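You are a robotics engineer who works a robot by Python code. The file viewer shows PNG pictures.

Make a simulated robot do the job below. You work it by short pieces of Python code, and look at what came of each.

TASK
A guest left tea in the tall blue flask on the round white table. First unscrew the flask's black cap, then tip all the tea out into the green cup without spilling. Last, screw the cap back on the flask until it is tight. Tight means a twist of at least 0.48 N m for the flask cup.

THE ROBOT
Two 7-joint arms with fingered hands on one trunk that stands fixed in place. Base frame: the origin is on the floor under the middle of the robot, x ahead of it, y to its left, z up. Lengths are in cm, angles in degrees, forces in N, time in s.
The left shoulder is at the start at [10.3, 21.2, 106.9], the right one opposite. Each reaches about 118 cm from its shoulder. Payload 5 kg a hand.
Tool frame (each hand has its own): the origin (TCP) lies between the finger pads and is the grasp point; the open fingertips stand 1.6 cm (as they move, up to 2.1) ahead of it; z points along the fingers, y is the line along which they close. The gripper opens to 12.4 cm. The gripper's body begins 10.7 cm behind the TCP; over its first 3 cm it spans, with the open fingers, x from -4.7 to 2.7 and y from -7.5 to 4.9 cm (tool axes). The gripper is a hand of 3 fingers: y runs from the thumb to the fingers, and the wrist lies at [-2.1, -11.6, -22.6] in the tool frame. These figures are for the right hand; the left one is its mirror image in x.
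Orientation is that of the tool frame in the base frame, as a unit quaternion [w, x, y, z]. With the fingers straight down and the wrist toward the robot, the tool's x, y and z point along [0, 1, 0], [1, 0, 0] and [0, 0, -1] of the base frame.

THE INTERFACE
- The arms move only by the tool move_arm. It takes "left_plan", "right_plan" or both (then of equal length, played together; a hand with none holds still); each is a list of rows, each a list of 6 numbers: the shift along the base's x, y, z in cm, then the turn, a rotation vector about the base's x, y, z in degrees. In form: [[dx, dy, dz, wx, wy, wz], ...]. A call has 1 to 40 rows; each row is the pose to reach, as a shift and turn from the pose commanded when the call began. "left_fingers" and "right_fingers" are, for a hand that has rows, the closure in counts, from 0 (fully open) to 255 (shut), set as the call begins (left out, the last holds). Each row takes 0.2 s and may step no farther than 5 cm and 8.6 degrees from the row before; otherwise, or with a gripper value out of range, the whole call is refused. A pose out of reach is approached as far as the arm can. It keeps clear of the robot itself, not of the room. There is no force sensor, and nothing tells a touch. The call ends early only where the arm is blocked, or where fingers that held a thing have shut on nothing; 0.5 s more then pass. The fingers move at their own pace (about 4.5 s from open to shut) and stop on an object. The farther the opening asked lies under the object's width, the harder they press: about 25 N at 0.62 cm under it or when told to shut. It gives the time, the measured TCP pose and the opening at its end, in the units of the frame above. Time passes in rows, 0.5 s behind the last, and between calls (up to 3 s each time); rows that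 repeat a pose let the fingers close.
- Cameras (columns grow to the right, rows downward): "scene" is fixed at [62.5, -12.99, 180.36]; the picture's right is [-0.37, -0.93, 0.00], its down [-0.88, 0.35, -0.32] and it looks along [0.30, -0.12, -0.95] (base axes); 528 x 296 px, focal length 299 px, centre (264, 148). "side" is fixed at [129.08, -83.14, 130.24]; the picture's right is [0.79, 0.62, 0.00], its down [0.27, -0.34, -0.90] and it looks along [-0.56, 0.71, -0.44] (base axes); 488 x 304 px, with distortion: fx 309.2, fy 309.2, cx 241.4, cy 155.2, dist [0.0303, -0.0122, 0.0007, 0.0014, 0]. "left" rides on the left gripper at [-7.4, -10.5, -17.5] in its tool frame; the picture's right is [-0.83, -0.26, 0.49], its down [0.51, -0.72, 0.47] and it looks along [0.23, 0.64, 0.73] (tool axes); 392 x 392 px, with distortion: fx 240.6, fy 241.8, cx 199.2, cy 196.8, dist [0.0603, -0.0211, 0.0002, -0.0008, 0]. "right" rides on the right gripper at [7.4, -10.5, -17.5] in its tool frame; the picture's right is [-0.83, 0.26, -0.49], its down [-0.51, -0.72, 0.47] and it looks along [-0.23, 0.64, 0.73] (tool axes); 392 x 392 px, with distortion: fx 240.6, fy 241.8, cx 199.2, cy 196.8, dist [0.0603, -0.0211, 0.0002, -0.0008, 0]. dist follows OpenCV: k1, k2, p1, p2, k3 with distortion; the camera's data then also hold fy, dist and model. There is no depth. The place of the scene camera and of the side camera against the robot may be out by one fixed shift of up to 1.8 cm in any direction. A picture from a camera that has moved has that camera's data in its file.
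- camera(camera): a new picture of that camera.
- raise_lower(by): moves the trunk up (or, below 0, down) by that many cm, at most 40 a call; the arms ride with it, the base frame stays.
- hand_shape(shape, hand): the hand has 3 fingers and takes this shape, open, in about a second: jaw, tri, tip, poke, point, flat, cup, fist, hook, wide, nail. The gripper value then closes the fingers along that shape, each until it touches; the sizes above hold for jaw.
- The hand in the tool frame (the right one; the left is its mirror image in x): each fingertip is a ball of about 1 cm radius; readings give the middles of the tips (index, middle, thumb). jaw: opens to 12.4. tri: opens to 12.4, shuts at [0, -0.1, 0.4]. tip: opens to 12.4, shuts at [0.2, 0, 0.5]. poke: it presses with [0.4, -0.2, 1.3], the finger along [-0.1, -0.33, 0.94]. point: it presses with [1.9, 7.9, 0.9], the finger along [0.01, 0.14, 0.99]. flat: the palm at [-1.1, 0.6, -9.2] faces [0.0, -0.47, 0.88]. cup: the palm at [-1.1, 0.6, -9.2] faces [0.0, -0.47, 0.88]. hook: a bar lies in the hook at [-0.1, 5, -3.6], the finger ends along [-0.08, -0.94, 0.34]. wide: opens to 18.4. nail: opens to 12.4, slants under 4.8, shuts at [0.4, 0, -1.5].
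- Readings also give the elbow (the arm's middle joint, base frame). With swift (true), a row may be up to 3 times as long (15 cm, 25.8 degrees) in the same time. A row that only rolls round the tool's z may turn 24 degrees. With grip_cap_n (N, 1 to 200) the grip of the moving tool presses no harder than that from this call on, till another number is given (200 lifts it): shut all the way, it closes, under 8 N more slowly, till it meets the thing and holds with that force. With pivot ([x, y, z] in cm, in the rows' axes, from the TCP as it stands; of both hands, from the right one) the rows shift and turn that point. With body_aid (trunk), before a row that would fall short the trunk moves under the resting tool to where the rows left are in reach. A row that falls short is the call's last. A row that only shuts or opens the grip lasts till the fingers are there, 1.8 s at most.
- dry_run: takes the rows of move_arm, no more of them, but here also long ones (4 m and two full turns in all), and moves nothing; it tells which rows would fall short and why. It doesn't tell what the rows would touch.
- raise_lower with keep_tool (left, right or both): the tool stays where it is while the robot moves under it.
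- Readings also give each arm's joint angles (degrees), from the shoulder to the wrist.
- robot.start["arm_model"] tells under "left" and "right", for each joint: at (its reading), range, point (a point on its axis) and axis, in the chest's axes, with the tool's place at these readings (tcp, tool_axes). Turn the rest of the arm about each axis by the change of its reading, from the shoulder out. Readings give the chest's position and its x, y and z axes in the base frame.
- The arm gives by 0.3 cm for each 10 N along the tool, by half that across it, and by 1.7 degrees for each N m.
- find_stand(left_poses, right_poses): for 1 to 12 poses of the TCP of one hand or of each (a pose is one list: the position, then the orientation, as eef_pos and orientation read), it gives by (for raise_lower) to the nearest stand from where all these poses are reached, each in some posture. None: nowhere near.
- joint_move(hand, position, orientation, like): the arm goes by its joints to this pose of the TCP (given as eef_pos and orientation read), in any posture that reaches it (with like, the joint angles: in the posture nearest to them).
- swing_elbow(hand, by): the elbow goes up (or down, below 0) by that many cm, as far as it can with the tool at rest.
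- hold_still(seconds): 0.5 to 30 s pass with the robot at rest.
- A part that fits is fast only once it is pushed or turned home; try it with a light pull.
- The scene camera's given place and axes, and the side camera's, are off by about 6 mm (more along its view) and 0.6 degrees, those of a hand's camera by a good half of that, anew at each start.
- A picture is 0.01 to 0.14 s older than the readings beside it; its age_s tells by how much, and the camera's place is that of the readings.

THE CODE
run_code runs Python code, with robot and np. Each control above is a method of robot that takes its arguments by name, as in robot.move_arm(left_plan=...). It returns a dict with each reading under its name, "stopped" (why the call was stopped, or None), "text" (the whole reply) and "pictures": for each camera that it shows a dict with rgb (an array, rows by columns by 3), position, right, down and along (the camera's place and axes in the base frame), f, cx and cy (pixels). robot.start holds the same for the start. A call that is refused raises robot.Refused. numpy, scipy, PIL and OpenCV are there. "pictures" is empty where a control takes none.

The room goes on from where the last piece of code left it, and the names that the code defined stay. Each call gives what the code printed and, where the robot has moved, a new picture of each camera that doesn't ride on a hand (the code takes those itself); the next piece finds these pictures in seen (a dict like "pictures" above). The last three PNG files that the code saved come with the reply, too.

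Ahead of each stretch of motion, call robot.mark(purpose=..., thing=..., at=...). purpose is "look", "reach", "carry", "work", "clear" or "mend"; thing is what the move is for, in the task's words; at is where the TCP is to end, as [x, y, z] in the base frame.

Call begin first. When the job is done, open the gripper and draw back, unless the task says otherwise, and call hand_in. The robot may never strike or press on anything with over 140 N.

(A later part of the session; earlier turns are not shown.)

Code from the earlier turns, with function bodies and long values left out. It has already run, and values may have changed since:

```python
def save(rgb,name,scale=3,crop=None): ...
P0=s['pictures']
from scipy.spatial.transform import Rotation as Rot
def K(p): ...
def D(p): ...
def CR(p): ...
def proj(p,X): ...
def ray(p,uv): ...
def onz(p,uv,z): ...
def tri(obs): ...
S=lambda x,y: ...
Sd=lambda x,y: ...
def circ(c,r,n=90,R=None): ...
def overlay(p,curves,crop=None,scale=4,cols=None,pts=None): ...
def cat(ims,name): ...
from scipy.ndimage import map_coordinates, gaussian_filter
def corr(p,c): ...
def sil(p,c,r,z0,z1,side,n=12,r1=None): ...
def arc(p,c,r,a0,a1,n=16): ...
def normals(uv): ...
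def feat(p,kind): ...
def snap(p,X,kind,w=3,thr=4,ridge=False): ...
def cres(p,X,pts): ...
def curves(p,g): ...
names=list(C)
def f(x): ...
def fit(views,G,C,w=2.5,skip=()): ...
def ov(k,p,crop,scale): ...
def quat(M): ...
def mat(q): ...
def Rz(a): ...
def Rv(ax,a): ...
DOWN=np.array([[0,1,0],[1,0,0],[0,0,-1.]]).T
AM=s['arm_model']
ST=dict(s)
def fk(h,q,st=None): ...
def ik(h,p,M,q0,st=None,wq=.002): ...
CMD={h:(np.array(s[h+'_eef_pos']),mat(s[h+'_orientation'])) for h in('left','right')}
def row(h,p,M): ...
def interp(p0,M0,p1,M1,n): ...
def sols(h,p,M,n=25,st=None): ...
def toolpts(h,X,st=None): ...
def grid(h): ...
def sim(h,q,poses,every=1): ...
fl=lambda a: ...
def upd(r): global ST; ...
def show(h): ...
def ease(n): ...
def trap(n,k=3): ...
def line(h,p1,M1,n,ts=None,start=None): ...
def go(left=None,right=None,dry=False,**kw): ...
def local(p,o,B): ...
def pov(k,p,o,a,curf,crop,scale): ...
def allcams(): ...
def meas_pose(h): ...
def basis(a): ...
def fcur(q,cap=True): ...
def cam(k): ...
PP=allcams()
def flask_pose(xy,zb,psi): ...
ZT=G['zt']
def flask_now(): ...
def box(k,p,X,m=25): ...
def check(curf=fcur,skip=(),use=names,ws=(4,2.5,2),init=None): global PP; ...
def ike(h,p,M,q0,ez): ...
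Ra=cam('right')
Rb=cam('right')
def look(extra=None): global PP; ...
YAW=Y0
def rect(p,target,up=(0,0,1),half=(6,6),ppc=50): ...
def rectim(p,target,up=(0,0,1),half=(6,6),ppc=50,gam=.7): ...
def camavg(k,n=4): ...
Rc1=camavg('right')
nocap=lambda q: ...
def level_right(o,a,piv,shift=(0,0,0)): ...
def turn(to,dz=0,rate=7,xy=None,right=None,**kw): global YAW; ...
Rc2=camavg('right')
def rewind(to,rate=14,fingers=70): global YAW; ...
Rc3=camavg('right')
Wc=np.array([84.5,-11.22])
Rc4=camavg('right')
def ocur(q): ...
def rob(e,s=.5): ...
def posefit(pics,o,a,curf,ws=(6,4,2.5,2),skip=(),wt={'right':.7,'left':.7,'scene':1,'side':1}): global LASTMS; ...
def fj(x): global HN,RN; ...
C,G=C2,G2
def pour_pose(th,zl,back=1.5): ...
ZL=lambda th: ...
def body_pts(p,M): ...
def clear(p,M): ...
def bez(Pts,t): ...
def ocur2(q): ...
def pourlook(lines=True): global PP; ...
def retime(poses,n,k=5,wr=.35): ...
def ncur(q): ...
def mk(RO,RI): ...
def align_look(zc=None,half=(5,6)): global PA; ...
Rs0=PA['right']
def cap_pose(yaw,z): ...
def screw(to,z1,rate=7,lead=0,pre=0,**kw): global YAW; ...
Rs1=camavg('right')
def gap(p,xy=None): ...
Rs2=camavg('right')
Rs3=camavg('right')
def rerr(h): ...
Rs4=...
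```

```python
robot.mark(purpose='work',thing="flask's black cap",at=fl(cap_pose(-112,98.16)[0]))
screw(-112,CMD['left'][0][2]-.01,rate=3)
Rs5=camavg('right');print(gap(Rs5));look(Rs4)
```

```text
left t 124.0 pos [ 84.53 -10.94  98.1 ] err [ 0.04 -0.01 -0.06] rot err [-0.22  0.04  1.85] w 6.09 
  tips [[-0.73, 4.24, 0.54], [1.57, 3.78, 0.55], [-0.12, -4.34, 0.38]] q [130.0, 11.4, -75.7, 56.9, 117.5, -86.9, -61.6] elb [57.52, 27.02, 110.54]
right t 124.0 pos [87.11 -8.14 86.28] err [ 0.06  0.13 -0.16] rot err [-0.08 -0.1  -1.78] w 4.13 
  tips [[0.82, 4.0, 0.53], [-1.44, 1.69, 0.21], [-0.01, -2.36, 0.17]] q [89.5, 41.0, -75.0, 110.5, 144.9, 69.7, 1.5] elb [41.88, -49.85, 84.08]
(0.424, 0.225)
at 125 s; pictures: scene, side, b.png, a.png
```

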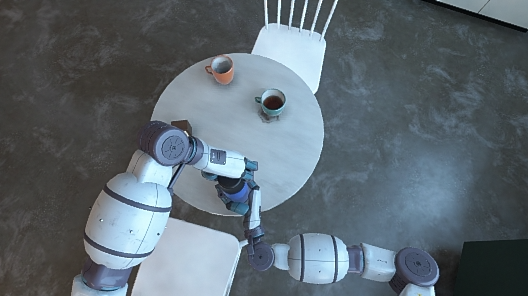

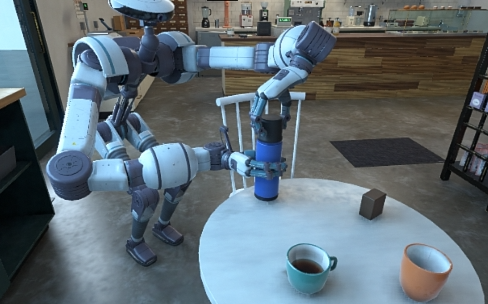

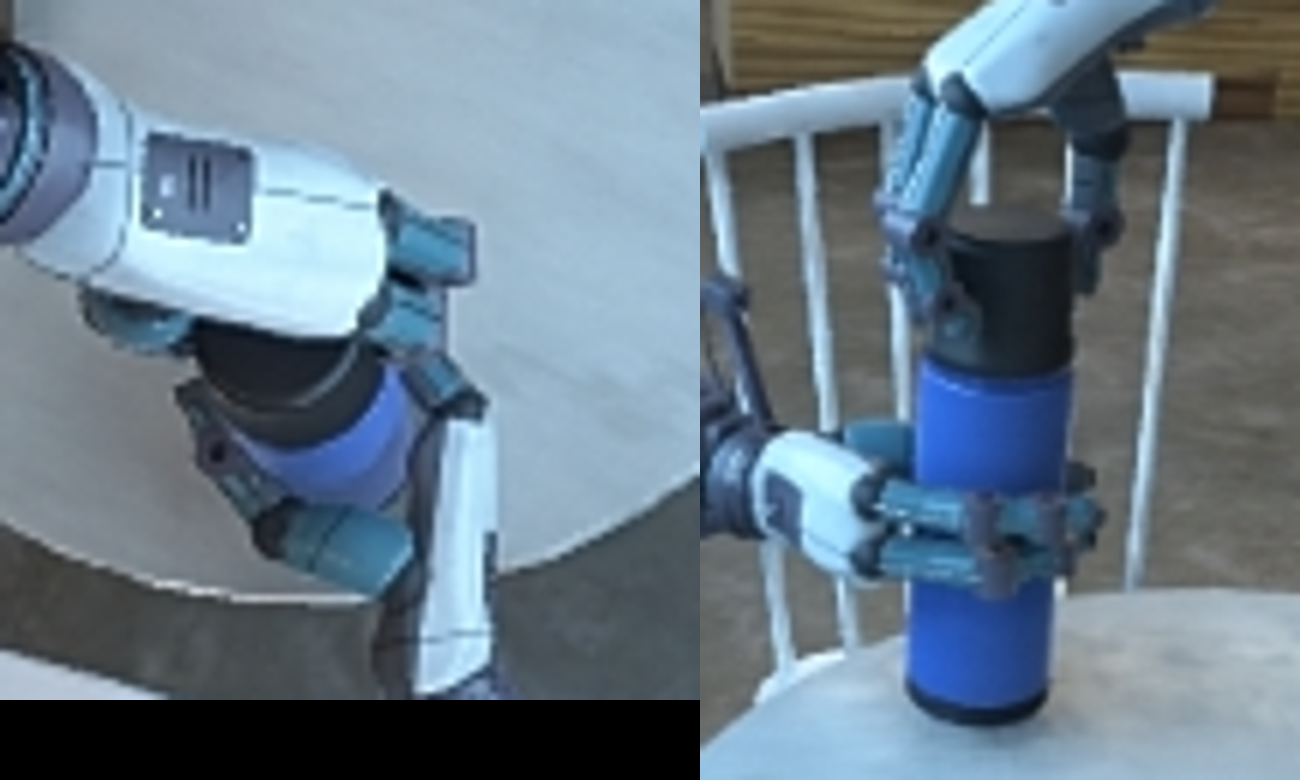

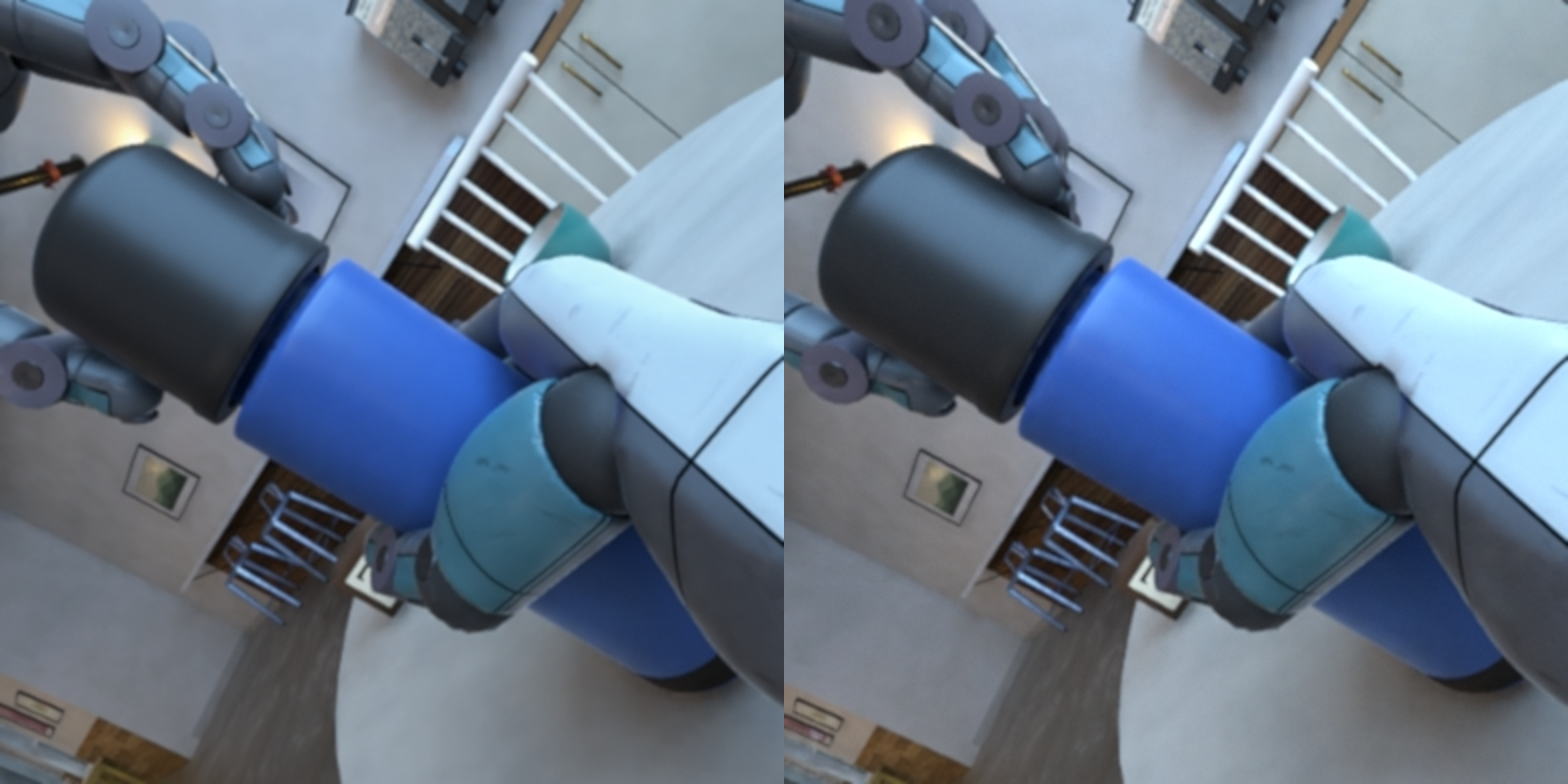

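```python
pl,Ml=CMD['left']; pe_=np.array([70.,8,114])
ps=[]
for t in trap(18,4):
    w=np.clip((t-.2)/.8,0,1)
    ps.append((bez([pl,pl+[0,0,9],pl+[0,0,16],pe_],t),Rz(YAW+(-50-YAW)*w*w*(2-w))@DOWN))
ps=[CMD['left']]+ps
sim('left',np.array(ST['left_joint angles']),ps,4)
txt=robot.dry_run(left_plan=[row('left',*q) for q in ps])['text'];assert 'every row' in txt,txt
robot.mark(purpose='clear',thing="flask's black cap",at=fl(pe_))
go(left=ps,left_fingers=0);show('right')
Rs6=camavg('right');print(gap(Rs6))
o,a=check(skip={('scene','sl')},use=['scene','side','right'])
```

```text
[ 84.49 -10.93  98.16] [130.  11. -76.  56. 118. -88. -63.] 0.0 elb [ 58.  27. 110.] wr [ 91.  -1. 121.]
[ 84.45 -10.88 101.88] [132.  10. -75.  54. 119. -90. -63.] 0.0 elb [ 58.  26. 112.] wr [ 91.  -1. 124.]
[ 83.35  -9.44 108.22] [136.  13. -74.  59. 119. -88. -52.] 0.0 elb [ 57.  29. 116.] wr [ 88.   1. 131.]
[ 79.21  -4.03 112.5 ] [141.  27. -77.  80. 112. -76. -20.] 0.0 elb [ 53.  40. 119.] wr [ 79.   8. 135.]
[ 71.78   5.67 113.98] [147.  43. -80. 102. 104. -73.  10.] 0.0 elb [ 45.  51. 120.] wr [ 67.  16. 137.]
[ 70.   8. 114.] [148.  47. -80. 105. 103. -74.  14.] 0.0 elb [ 43.  54. 120.] wr [ 64.  18. 137.]
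left t 131.7 pos [ 69.92   8.   114.14] err [-0.08  0.    0.14] rot err [ 0.04 -0.11  0.13] w 11.88 
  tips [[-0.89, 7.07, 0.38], [1.62, 7.24, 0.53], [-0.07, -7.33, 0.24]] q [148.5, 46.8, -80.2, 105.5, 103.3, -73.7, 13.6] elb [42.73, 53.62, 120.42]
right t 131.7 pos [87.1  -8.07 86.33] err [ 0.05  0.2  -0.11] rot err [-0.09  0.2   0.25] w 4.1 
  tips [[0.71, 4.05, 0.55], [-1.61, 1.68, 0.24], [-0.01, -2.36, 0.17]] q [89.7, 41.8, -75.2, 110.6, 145.2, 67.4, 2.1] elb [40.96, -50.71, 84.9]
(0.395, 0.18)
{'scsr': (12, -0.9), 'sccapb': (16, 0.3), 'sctop': (16, 0.4), 'sisl': (12, -0.1), 'sisr': (12, 0.2), 'sisl2': (10, -0.1), 'sisr2': (12, 0.1), 'sibase': (16, 0.0), 'sicapb': (16, 0.1), 'sitop': (10, 0.0), 'risl': (12, -0.2), 'risr': (12, 2.0), 'risl2': (10, -0.2), 'ribase': (4, -0.1)}
base [ 84.04 -11.06  74.32] axis [ 1.74  0.61 57.27] top [ 84.77 -10.81  98.31] | tool [-11.77  -0.06  -4.89] [56.94  4.07  4.97] [-0.24  0.76 -3.88]
at 132 s; pictures: scene, side, a.png, b.png
```

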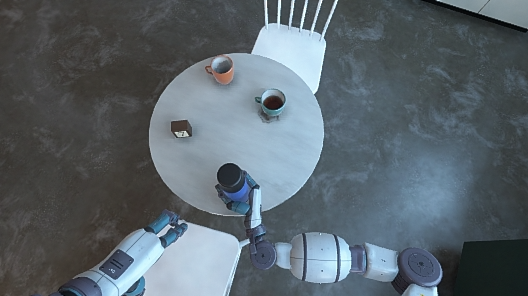

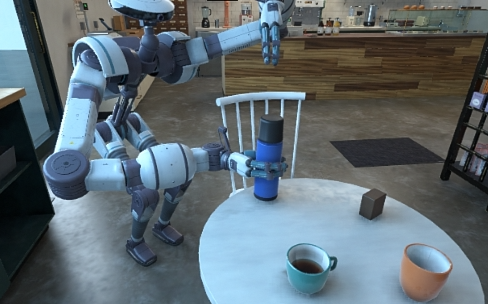

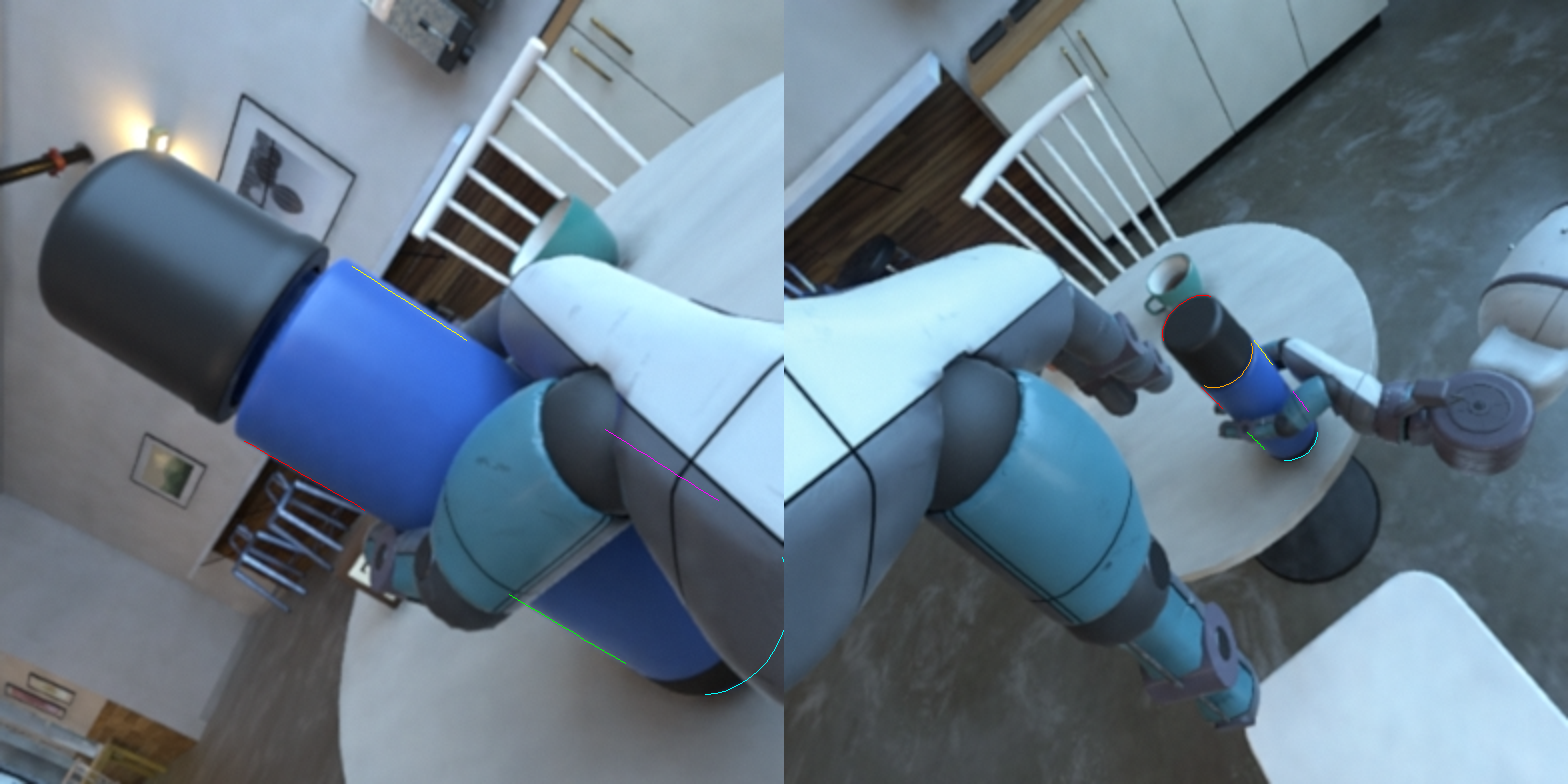

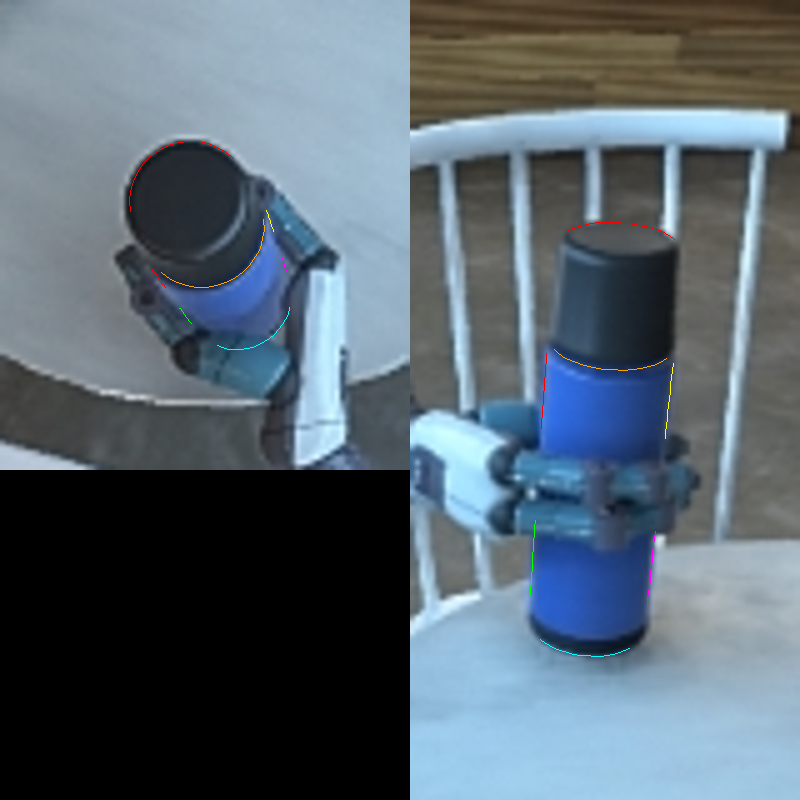

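```python
pm,Mm=meas_pose('right'); ot,at=(o-pm)@Mm,a@Mm
def axes_w(h,q):
    m=AM[h];Rm=np.eye(3);out=[]
    for i in range(7): out.append(np.array(ST['chest axes']).T@Rm@np.array(m['axis'][i])); Rm=Rm@Rv(m['axis'][i],q[i]-m['at'][i])
    return out
def drum(q,r=5.5,hl=4.5):
    pts=fk('right',q)[2];ax=axes_w('right',q)
    return [circ(pts[5]+s_*hl*ax[5],r,40,basis(ax[5])) for s_ in(1,-1)]+[circ(pts[5]-d*ax[4],rr,40,basis(ax[4])) for d,rr in((14,7.3),(20,8),(26,7.3))]
qn=np.array(ST['right_joint angles'])
cat([overlay(corr(PP['scene'],C['scene']),drum(qn),(235,215,365,296),6),overlay(corr(PP['side'],C['side']),drum(qn),(130,125,250,210),6)],'a.png')
for psi in(47,):
  for lean in(0,2,3):
    p1,M1=flask_pose([G['fx'],G['fy']],ZT+.05+.065*lean,psi)
    d=np.array([np.cos(np.radians(psi-33)),np.sin(np.radians(psi-33)),0]);Rl=Rv(np.cross([0,0,1],d),lean); b=p1+M1@ot
    p1,M1=b+Rl@(p1-b),Rl@M1
    q=sim('right',qn,interp(*CMD['right'],p1,M1,6),10)
    print(lean,[(round(float(c[:,2].min()-ZT),1),round(float(np.linalg.norm(c[:,:2]-[G['tx'],G['ty']],axis=1).min()-G['tr']),1)) for c in drum(q)])
```

```text
[90.12 -8.53 86.43] [ 91.  41. -75. 106. 145.  62.   4.] 0.0 elb [ 42. -50.  85.] wr [ 65. -13.  82.]
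[105.46  -9.85  86.37] [ 97.  34. -73.  78. 136.  33.  20.] 0.0 elb [ 47. -45.  87.] wr [ 82. -18.  81.]
0 [(1.1, -12.4), (9.5, -10.8), (1.4, 2.2), (1.2, 7.7), (2.5, 13.6)]
[90.19 -8.52 86.43] [ 91.  41. -75. 106. 146.  62.   4.] 0.0 elb [ 42. -50.  85.] wr [ 65. -13.  82.]
[105.87  -9.75  86.4 ] [ 98.  34. -73.  78. 140.  33.  16.] 0.0 elb [ 47. -45.  88.] wr [ 82. -18.  82.]
2 [(2.3, -12.5), (10.9, -11.3), (2.2, 1.9), (2.0, 7.4), (3.2, 13.4)]
[90.22 -8.51 86.43] [ 91.  41. -75. 106. 146.  62.   4.] 0.0 elb [ 42. -50.  85.] wr [ 65. -13.  82.]
[106.07  -9.69  86.41] [ 98.  34. -73.  78. 143.  33.  14.] 0.0 elb [ 47. -45.  88.] wr [ 82. -18.  83.]
3 [(2.8, -12.6), (11.5, -11.6), (2.6, 1.8), (2.4, 7.3), (3.6, 13.2)]
at 132 s; pictures: a.png
```

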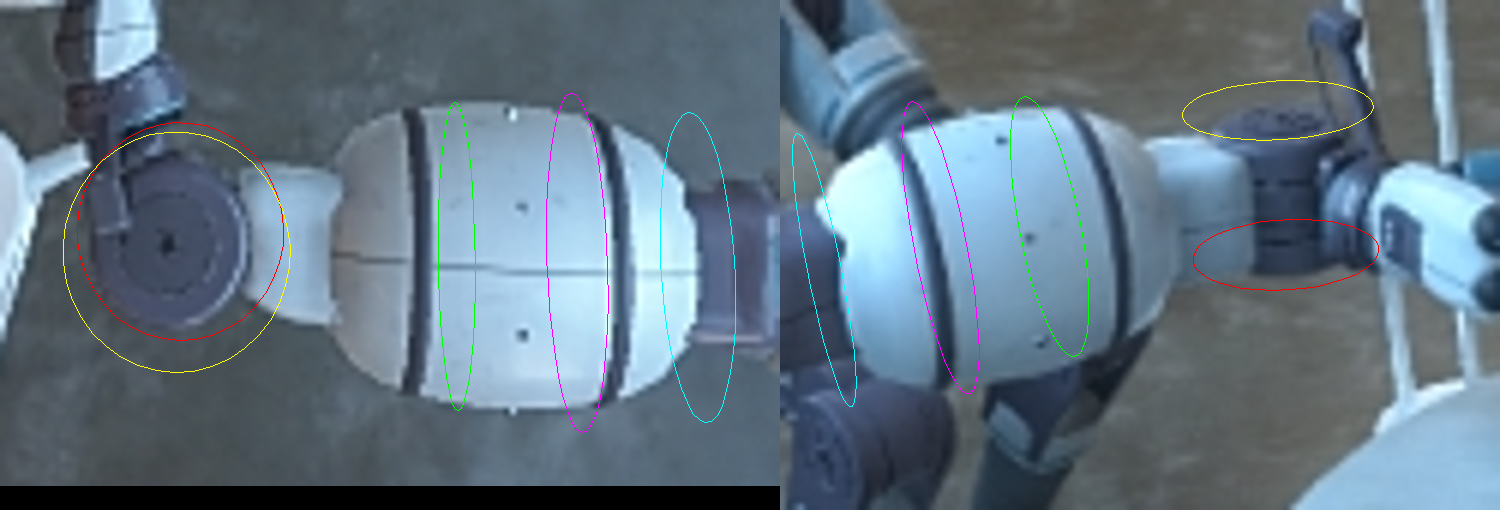

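```python
psi,lean=47,1.8
p1,M1=flask_pose([G['fx']-1.5,G['fy']],ZT+.12,psi)
d=np.array([np.cos(np.radians(psi-33)),np.sin(np.radians(psi-33)),0]);Rl=Rv(np.cross([0,0,1],d),lean); b=p1+M1@ot
p1,M1=b+Rl@(p1-b),Rl@M1
p0,M0=CMD['right'];rv=Rot.from_matrix(M1@M0.T).as_rotvec()
ps=retime([(bez([p0,p0+[0,0,4.5],p1+[0,0,4.5],p1],t),Rot.from_rotvec(rv*t*t*(3-2*t)).as_matrix()@M0) for t in np.linspace(0,1,40)],18,6)
txt=robot.dry_run(right_plan=[row('right',*q) for q in ps])['text'];assert 'every row' in txt,txt
robot.mark(purpose='carry',thing='tall blue flask',at=fl(p1))
go(right=ps)
o,a=check(skip={('scene','sl')},use=['scene','side','right'])
```

```text
right t 136.0 pos [104.17  -9.74  86.42] err [-0.15  0.02  0.07] rot err [-0.12  0.08 -0.24] w 4.14 
  tips [[0.71, 4.05, 0.55], [-1.61, 1.68, 0.24], [-0.01, -2.36, 0.17]] q [96.6, 35.1, -71.8, 81.4, 141.9, 34.5, 13.3] elb [46.27, -45.99, 87.2]
{'scsr': (12, 0.3), 'sccapb': (16, 0.2), 'sctop': (16, 0.2), 'sisl': (12, -0.2), 'sisr': (12, 0.4), 'sisl2': (10, -0.1), 'sisr2': (9, 0.1), 'sibase': (16, 0.4), 'sicapb': (16, -0.0), 'sitop': (7, 0.6), 'risl': (12, -0.6), 'risr': (12, 1.9), 'risl2': (10, -0.2), 'ribase': (4, -0.3)}
base [101.92 -13.24  74.4 ] axis [ 1.71  0.55 57.27] top [102.63 -13.01  98.39] | tool [-11.79   0.11  -4.79] [56.95  3.98  4.89] [-0.26  0.91 -3.8 ]
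at 136 s; pictures: scene, side, a.png, b.png
```

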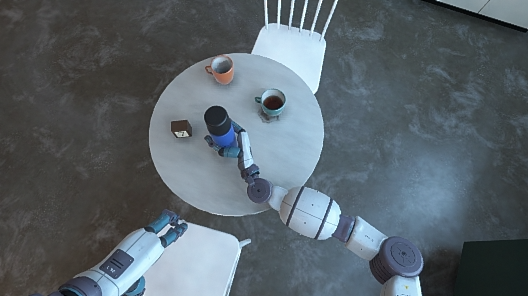

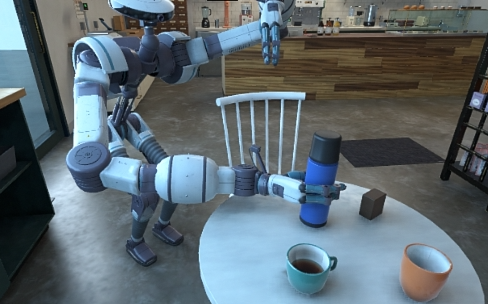

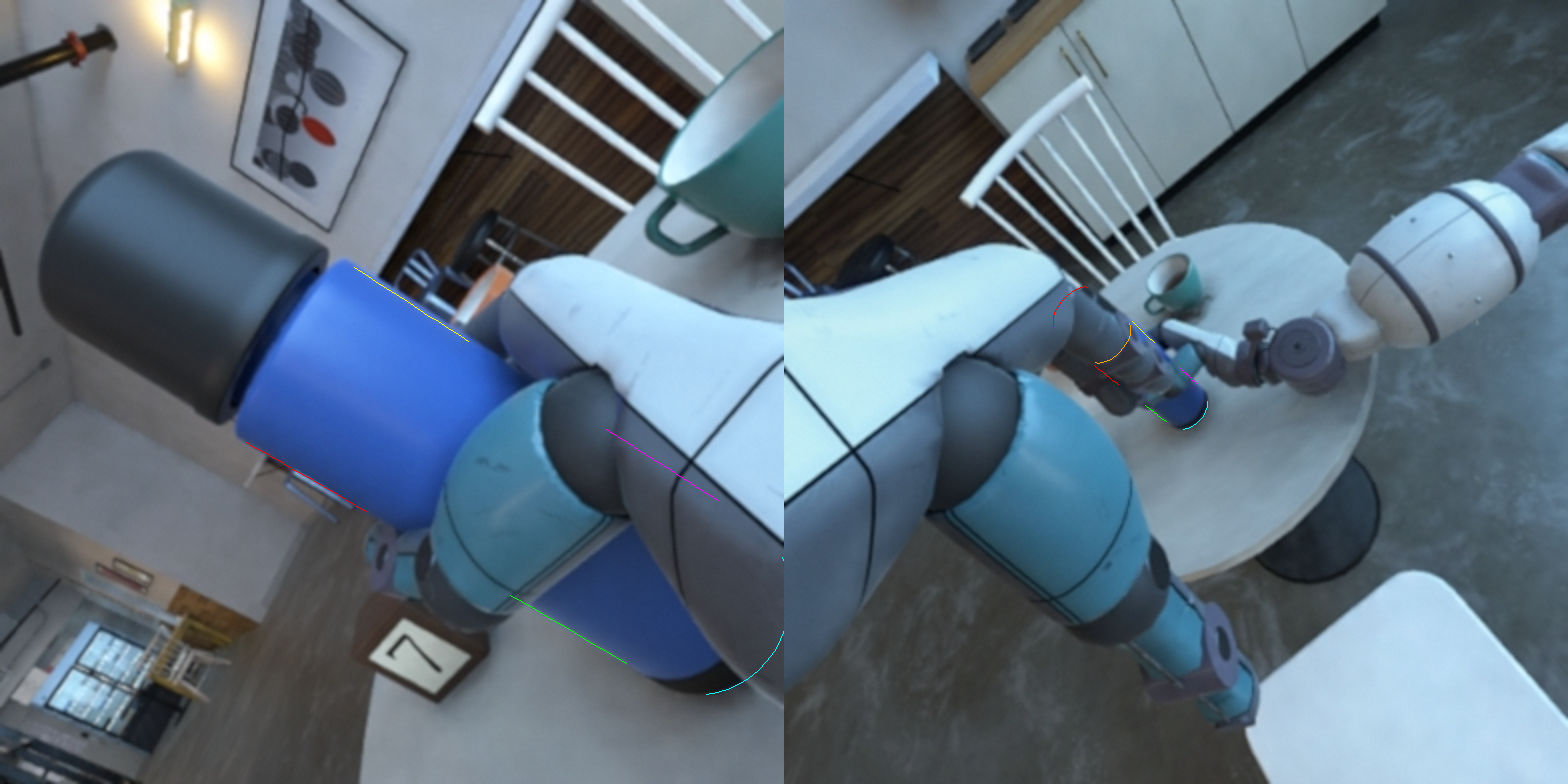

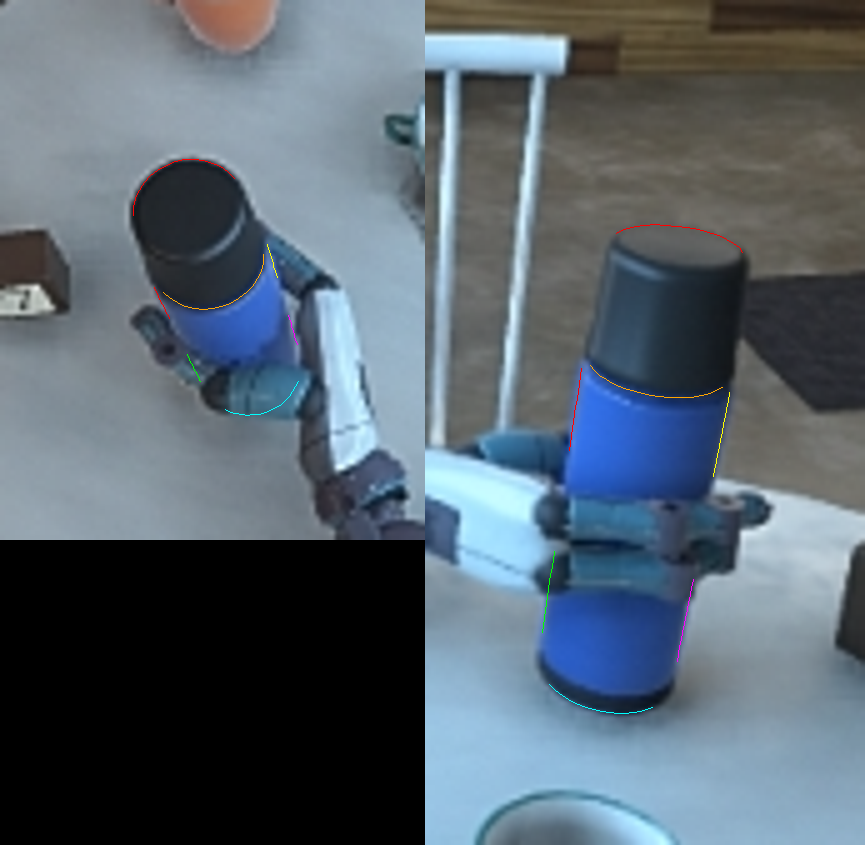

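```python
p0,M0=CMD['right']; zh=M0[:,2]*[1,1,0]; zh/=np.linalg.norm(zh)
pend=np.array([78.,-36,98])
robot.mark(purpose='clear',thing='tall blue flask',at=fl(pend))
go(right=[CMD['right']]*2,right_fingers=0)
o,a=check(skip={('scene','sl')},use=['scene','side','right'],init=(o,np.array([0,0,1.])),ws=(5,4,2.5,2))
```

```text
right t 141.9 pos [104.18  -9.81  86.55] err [-0.14 -0.05  0.2 ] rot err [-0.02  0.03  0.02] w 11.57 
  tips [[0.77, 7.17, 0.41], [-1.63, 7.05, 0.44], [-0.05, -7.18, 0.17]] q [96.5, 35.2, -71.7, 81.4, 141.7, 34.1, 13.6] elb [46.35, -46.02, 86.79]
{'scsr': (12, 0.2), 'sccapb': (15, 0.1), 'sctop': (16, 0.2), 'sisl': (12, -0.2), 'sisr': (12, 0.3), 'sisl2': (12, 0.0), 'sisr2': (6, 0.1), 'sibase': (16, 0.2), 'sicapb': (16, -0.0), 'sitop': (12, 0.6), 'risl': (12, -0.2), 'risr': (12, 2.0), 'risl2': (10, 0.1), 'ribase': (5, 0.2)}
base [101.82 -13.39  74.25] axis [-0.09 -0.05 57.3 ] top [101.78 -13.41  98.25] | tool [-12.05   0.06  -4.96] [57.12  3.04  3.33] [-0.49  0.67 -4.28]
at 142 s; pictures: scene, side, a.png, b.png
```

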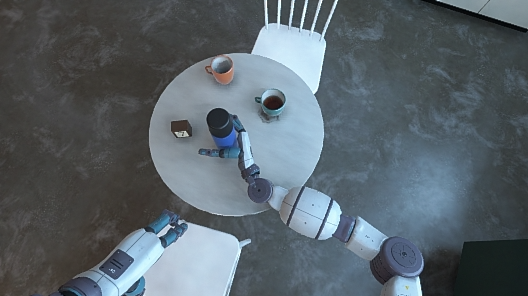

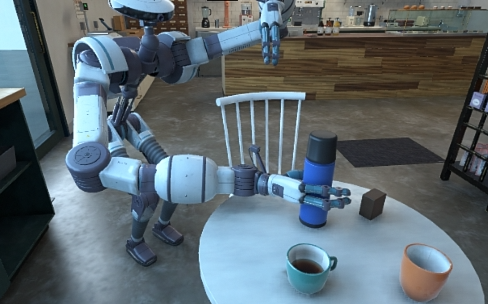

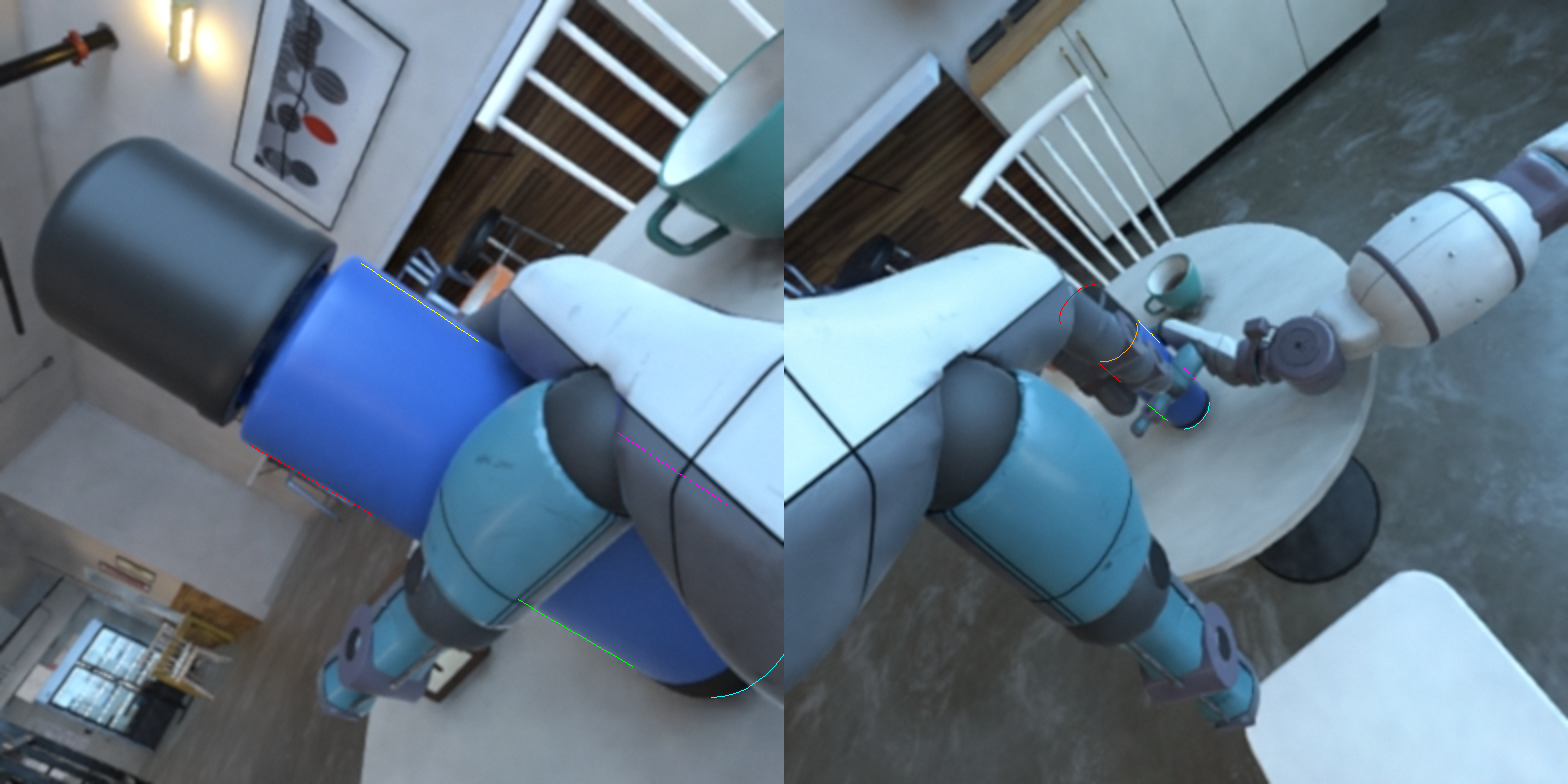

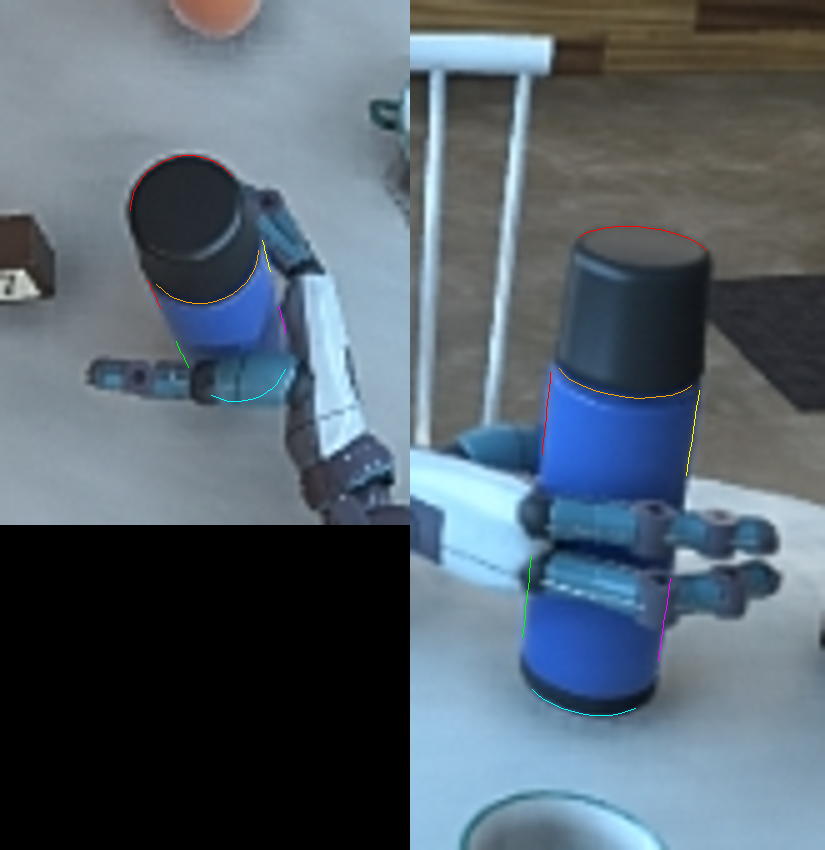

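```python
pend=np.array([80.,-34,97])
ps=retime([(bez([p0,p0-14*zh+[0,0,2.5],p0-22*zh+[0,0,5],pend],t),M0) for t in np.linspace(0,1,40)],16,4)
txt=robot.dry_run(right_plan=[row('right',*q) for q in ps])['text'];assert 'every row' in txt,txt
robot.mark(purpose='clear',thing='tall blue flask',at=fl(pend))
go(right=ps)
PE={k:camavg(k,4) for k in names}
cat([overlay(p['scene'],[],(135,20,345,250),3.6) for p in(P0,PE)],'a.png')
cat([overlay(p['side'],[],(195,85,488,304),2.6) for p in(P0,PE)],'b.png')
cat([overlay(PE[k],[],None,2) for k in('left','right')],'c.png')
```

```text
right t 148.1 pos [ 80.   -34.11  97.18] err [ 0.   -0.11  0.18] rot err [-0.02  0.03  0.02] w 11.57 
  tips [[0.75, 7.06, 0.39], [-1.63, 7.05, 0.44], [-0.05, -7.18, 0.17]] q [88.9, 79.5, -66.5, 119.3, 143.8, 32.3, 24.3] elb [20.55, -67.75, 101.1]
at 149 s; pictures: scene, side, a.png, b.png, c.png
```

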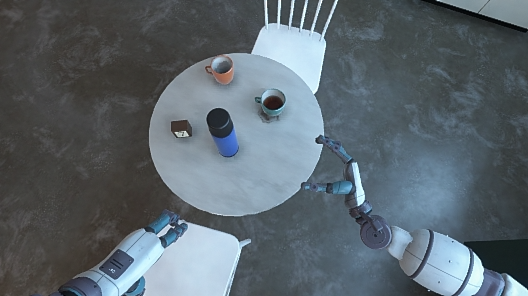

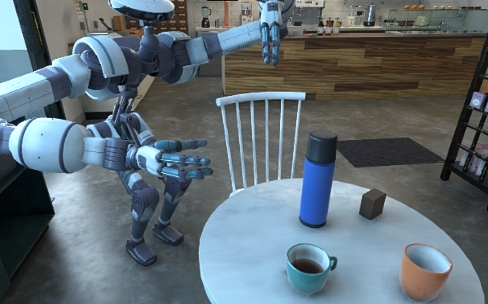

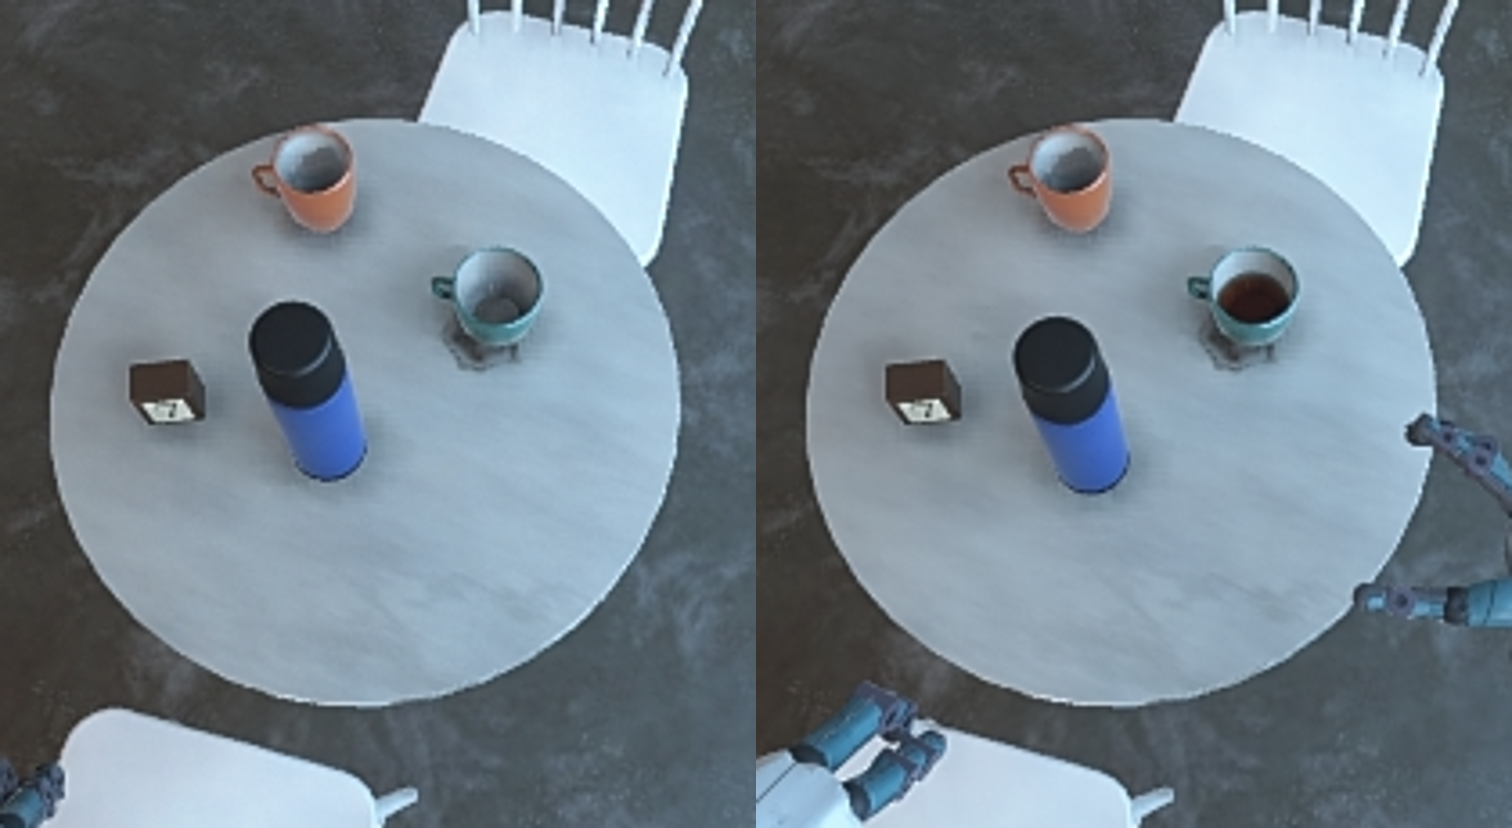

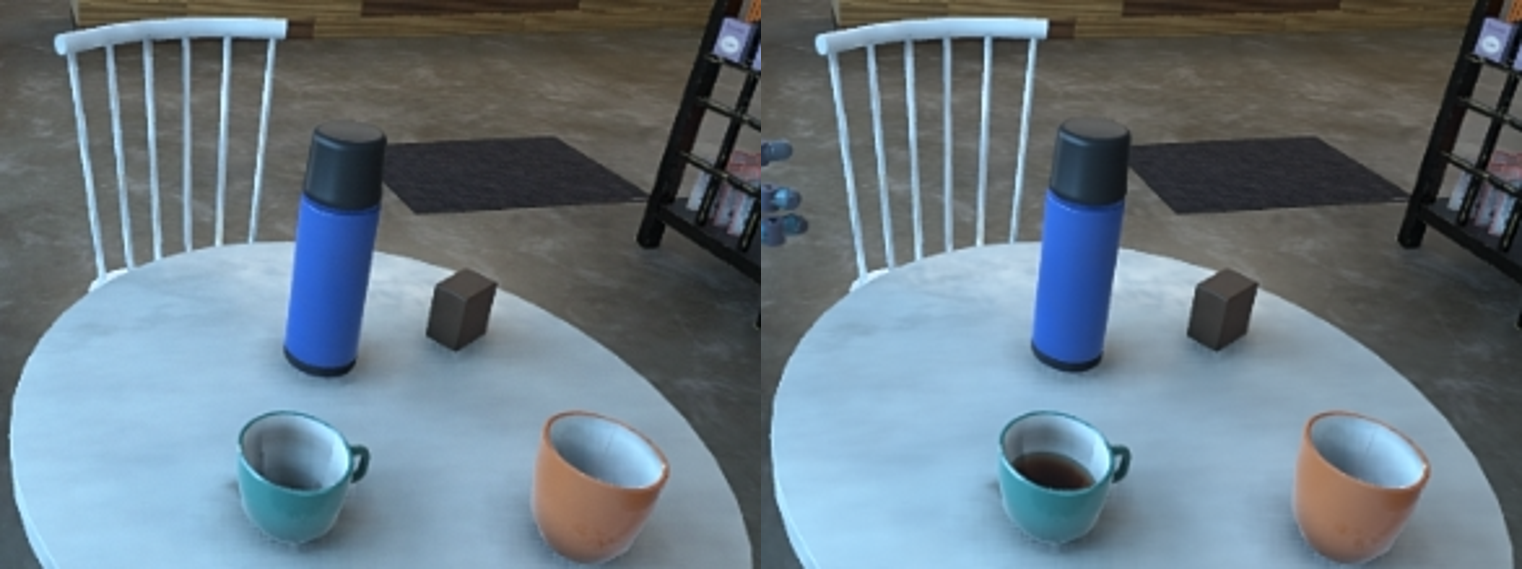

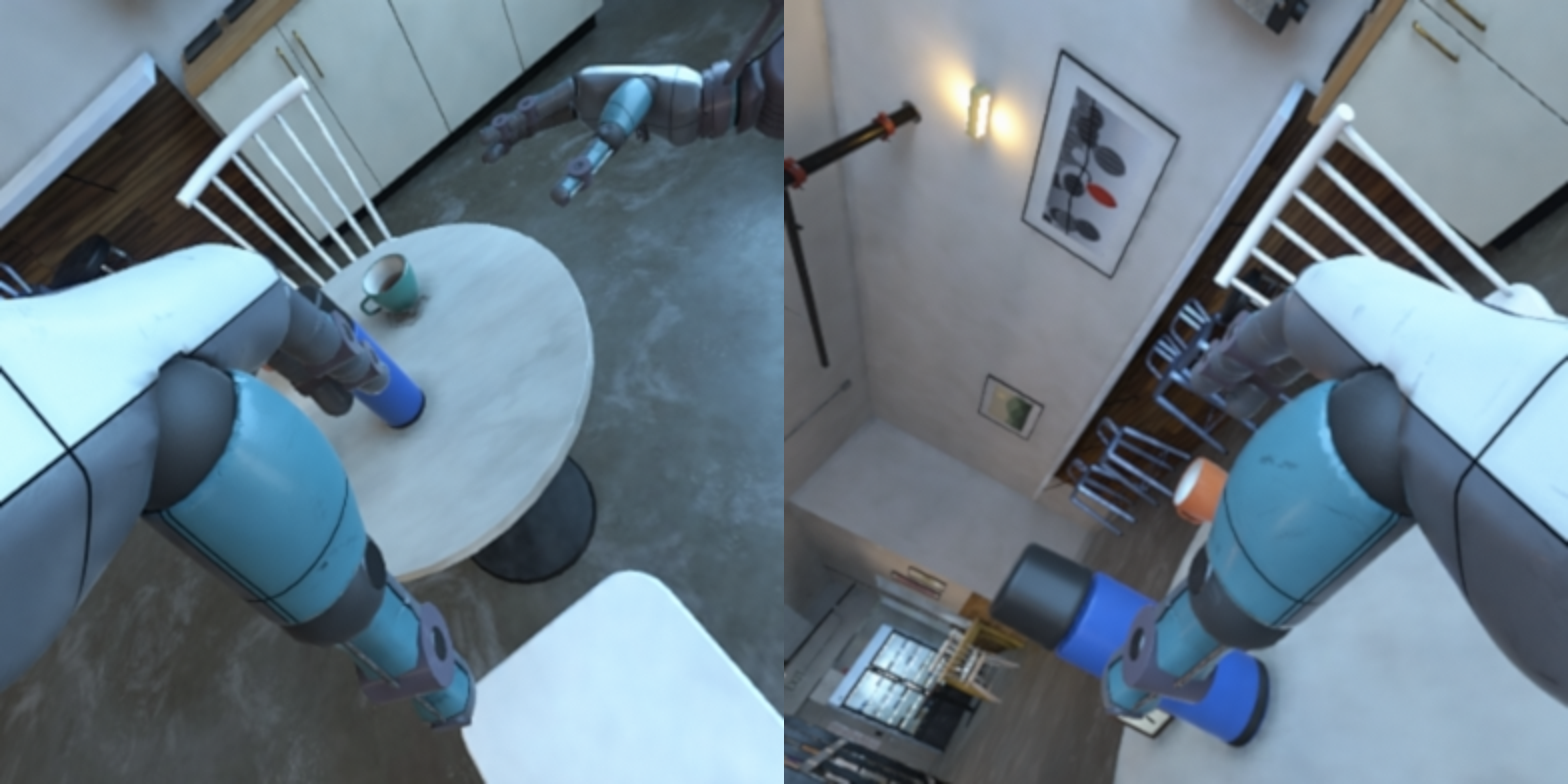

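Request:
hand_in()

```text
Handed in.
```

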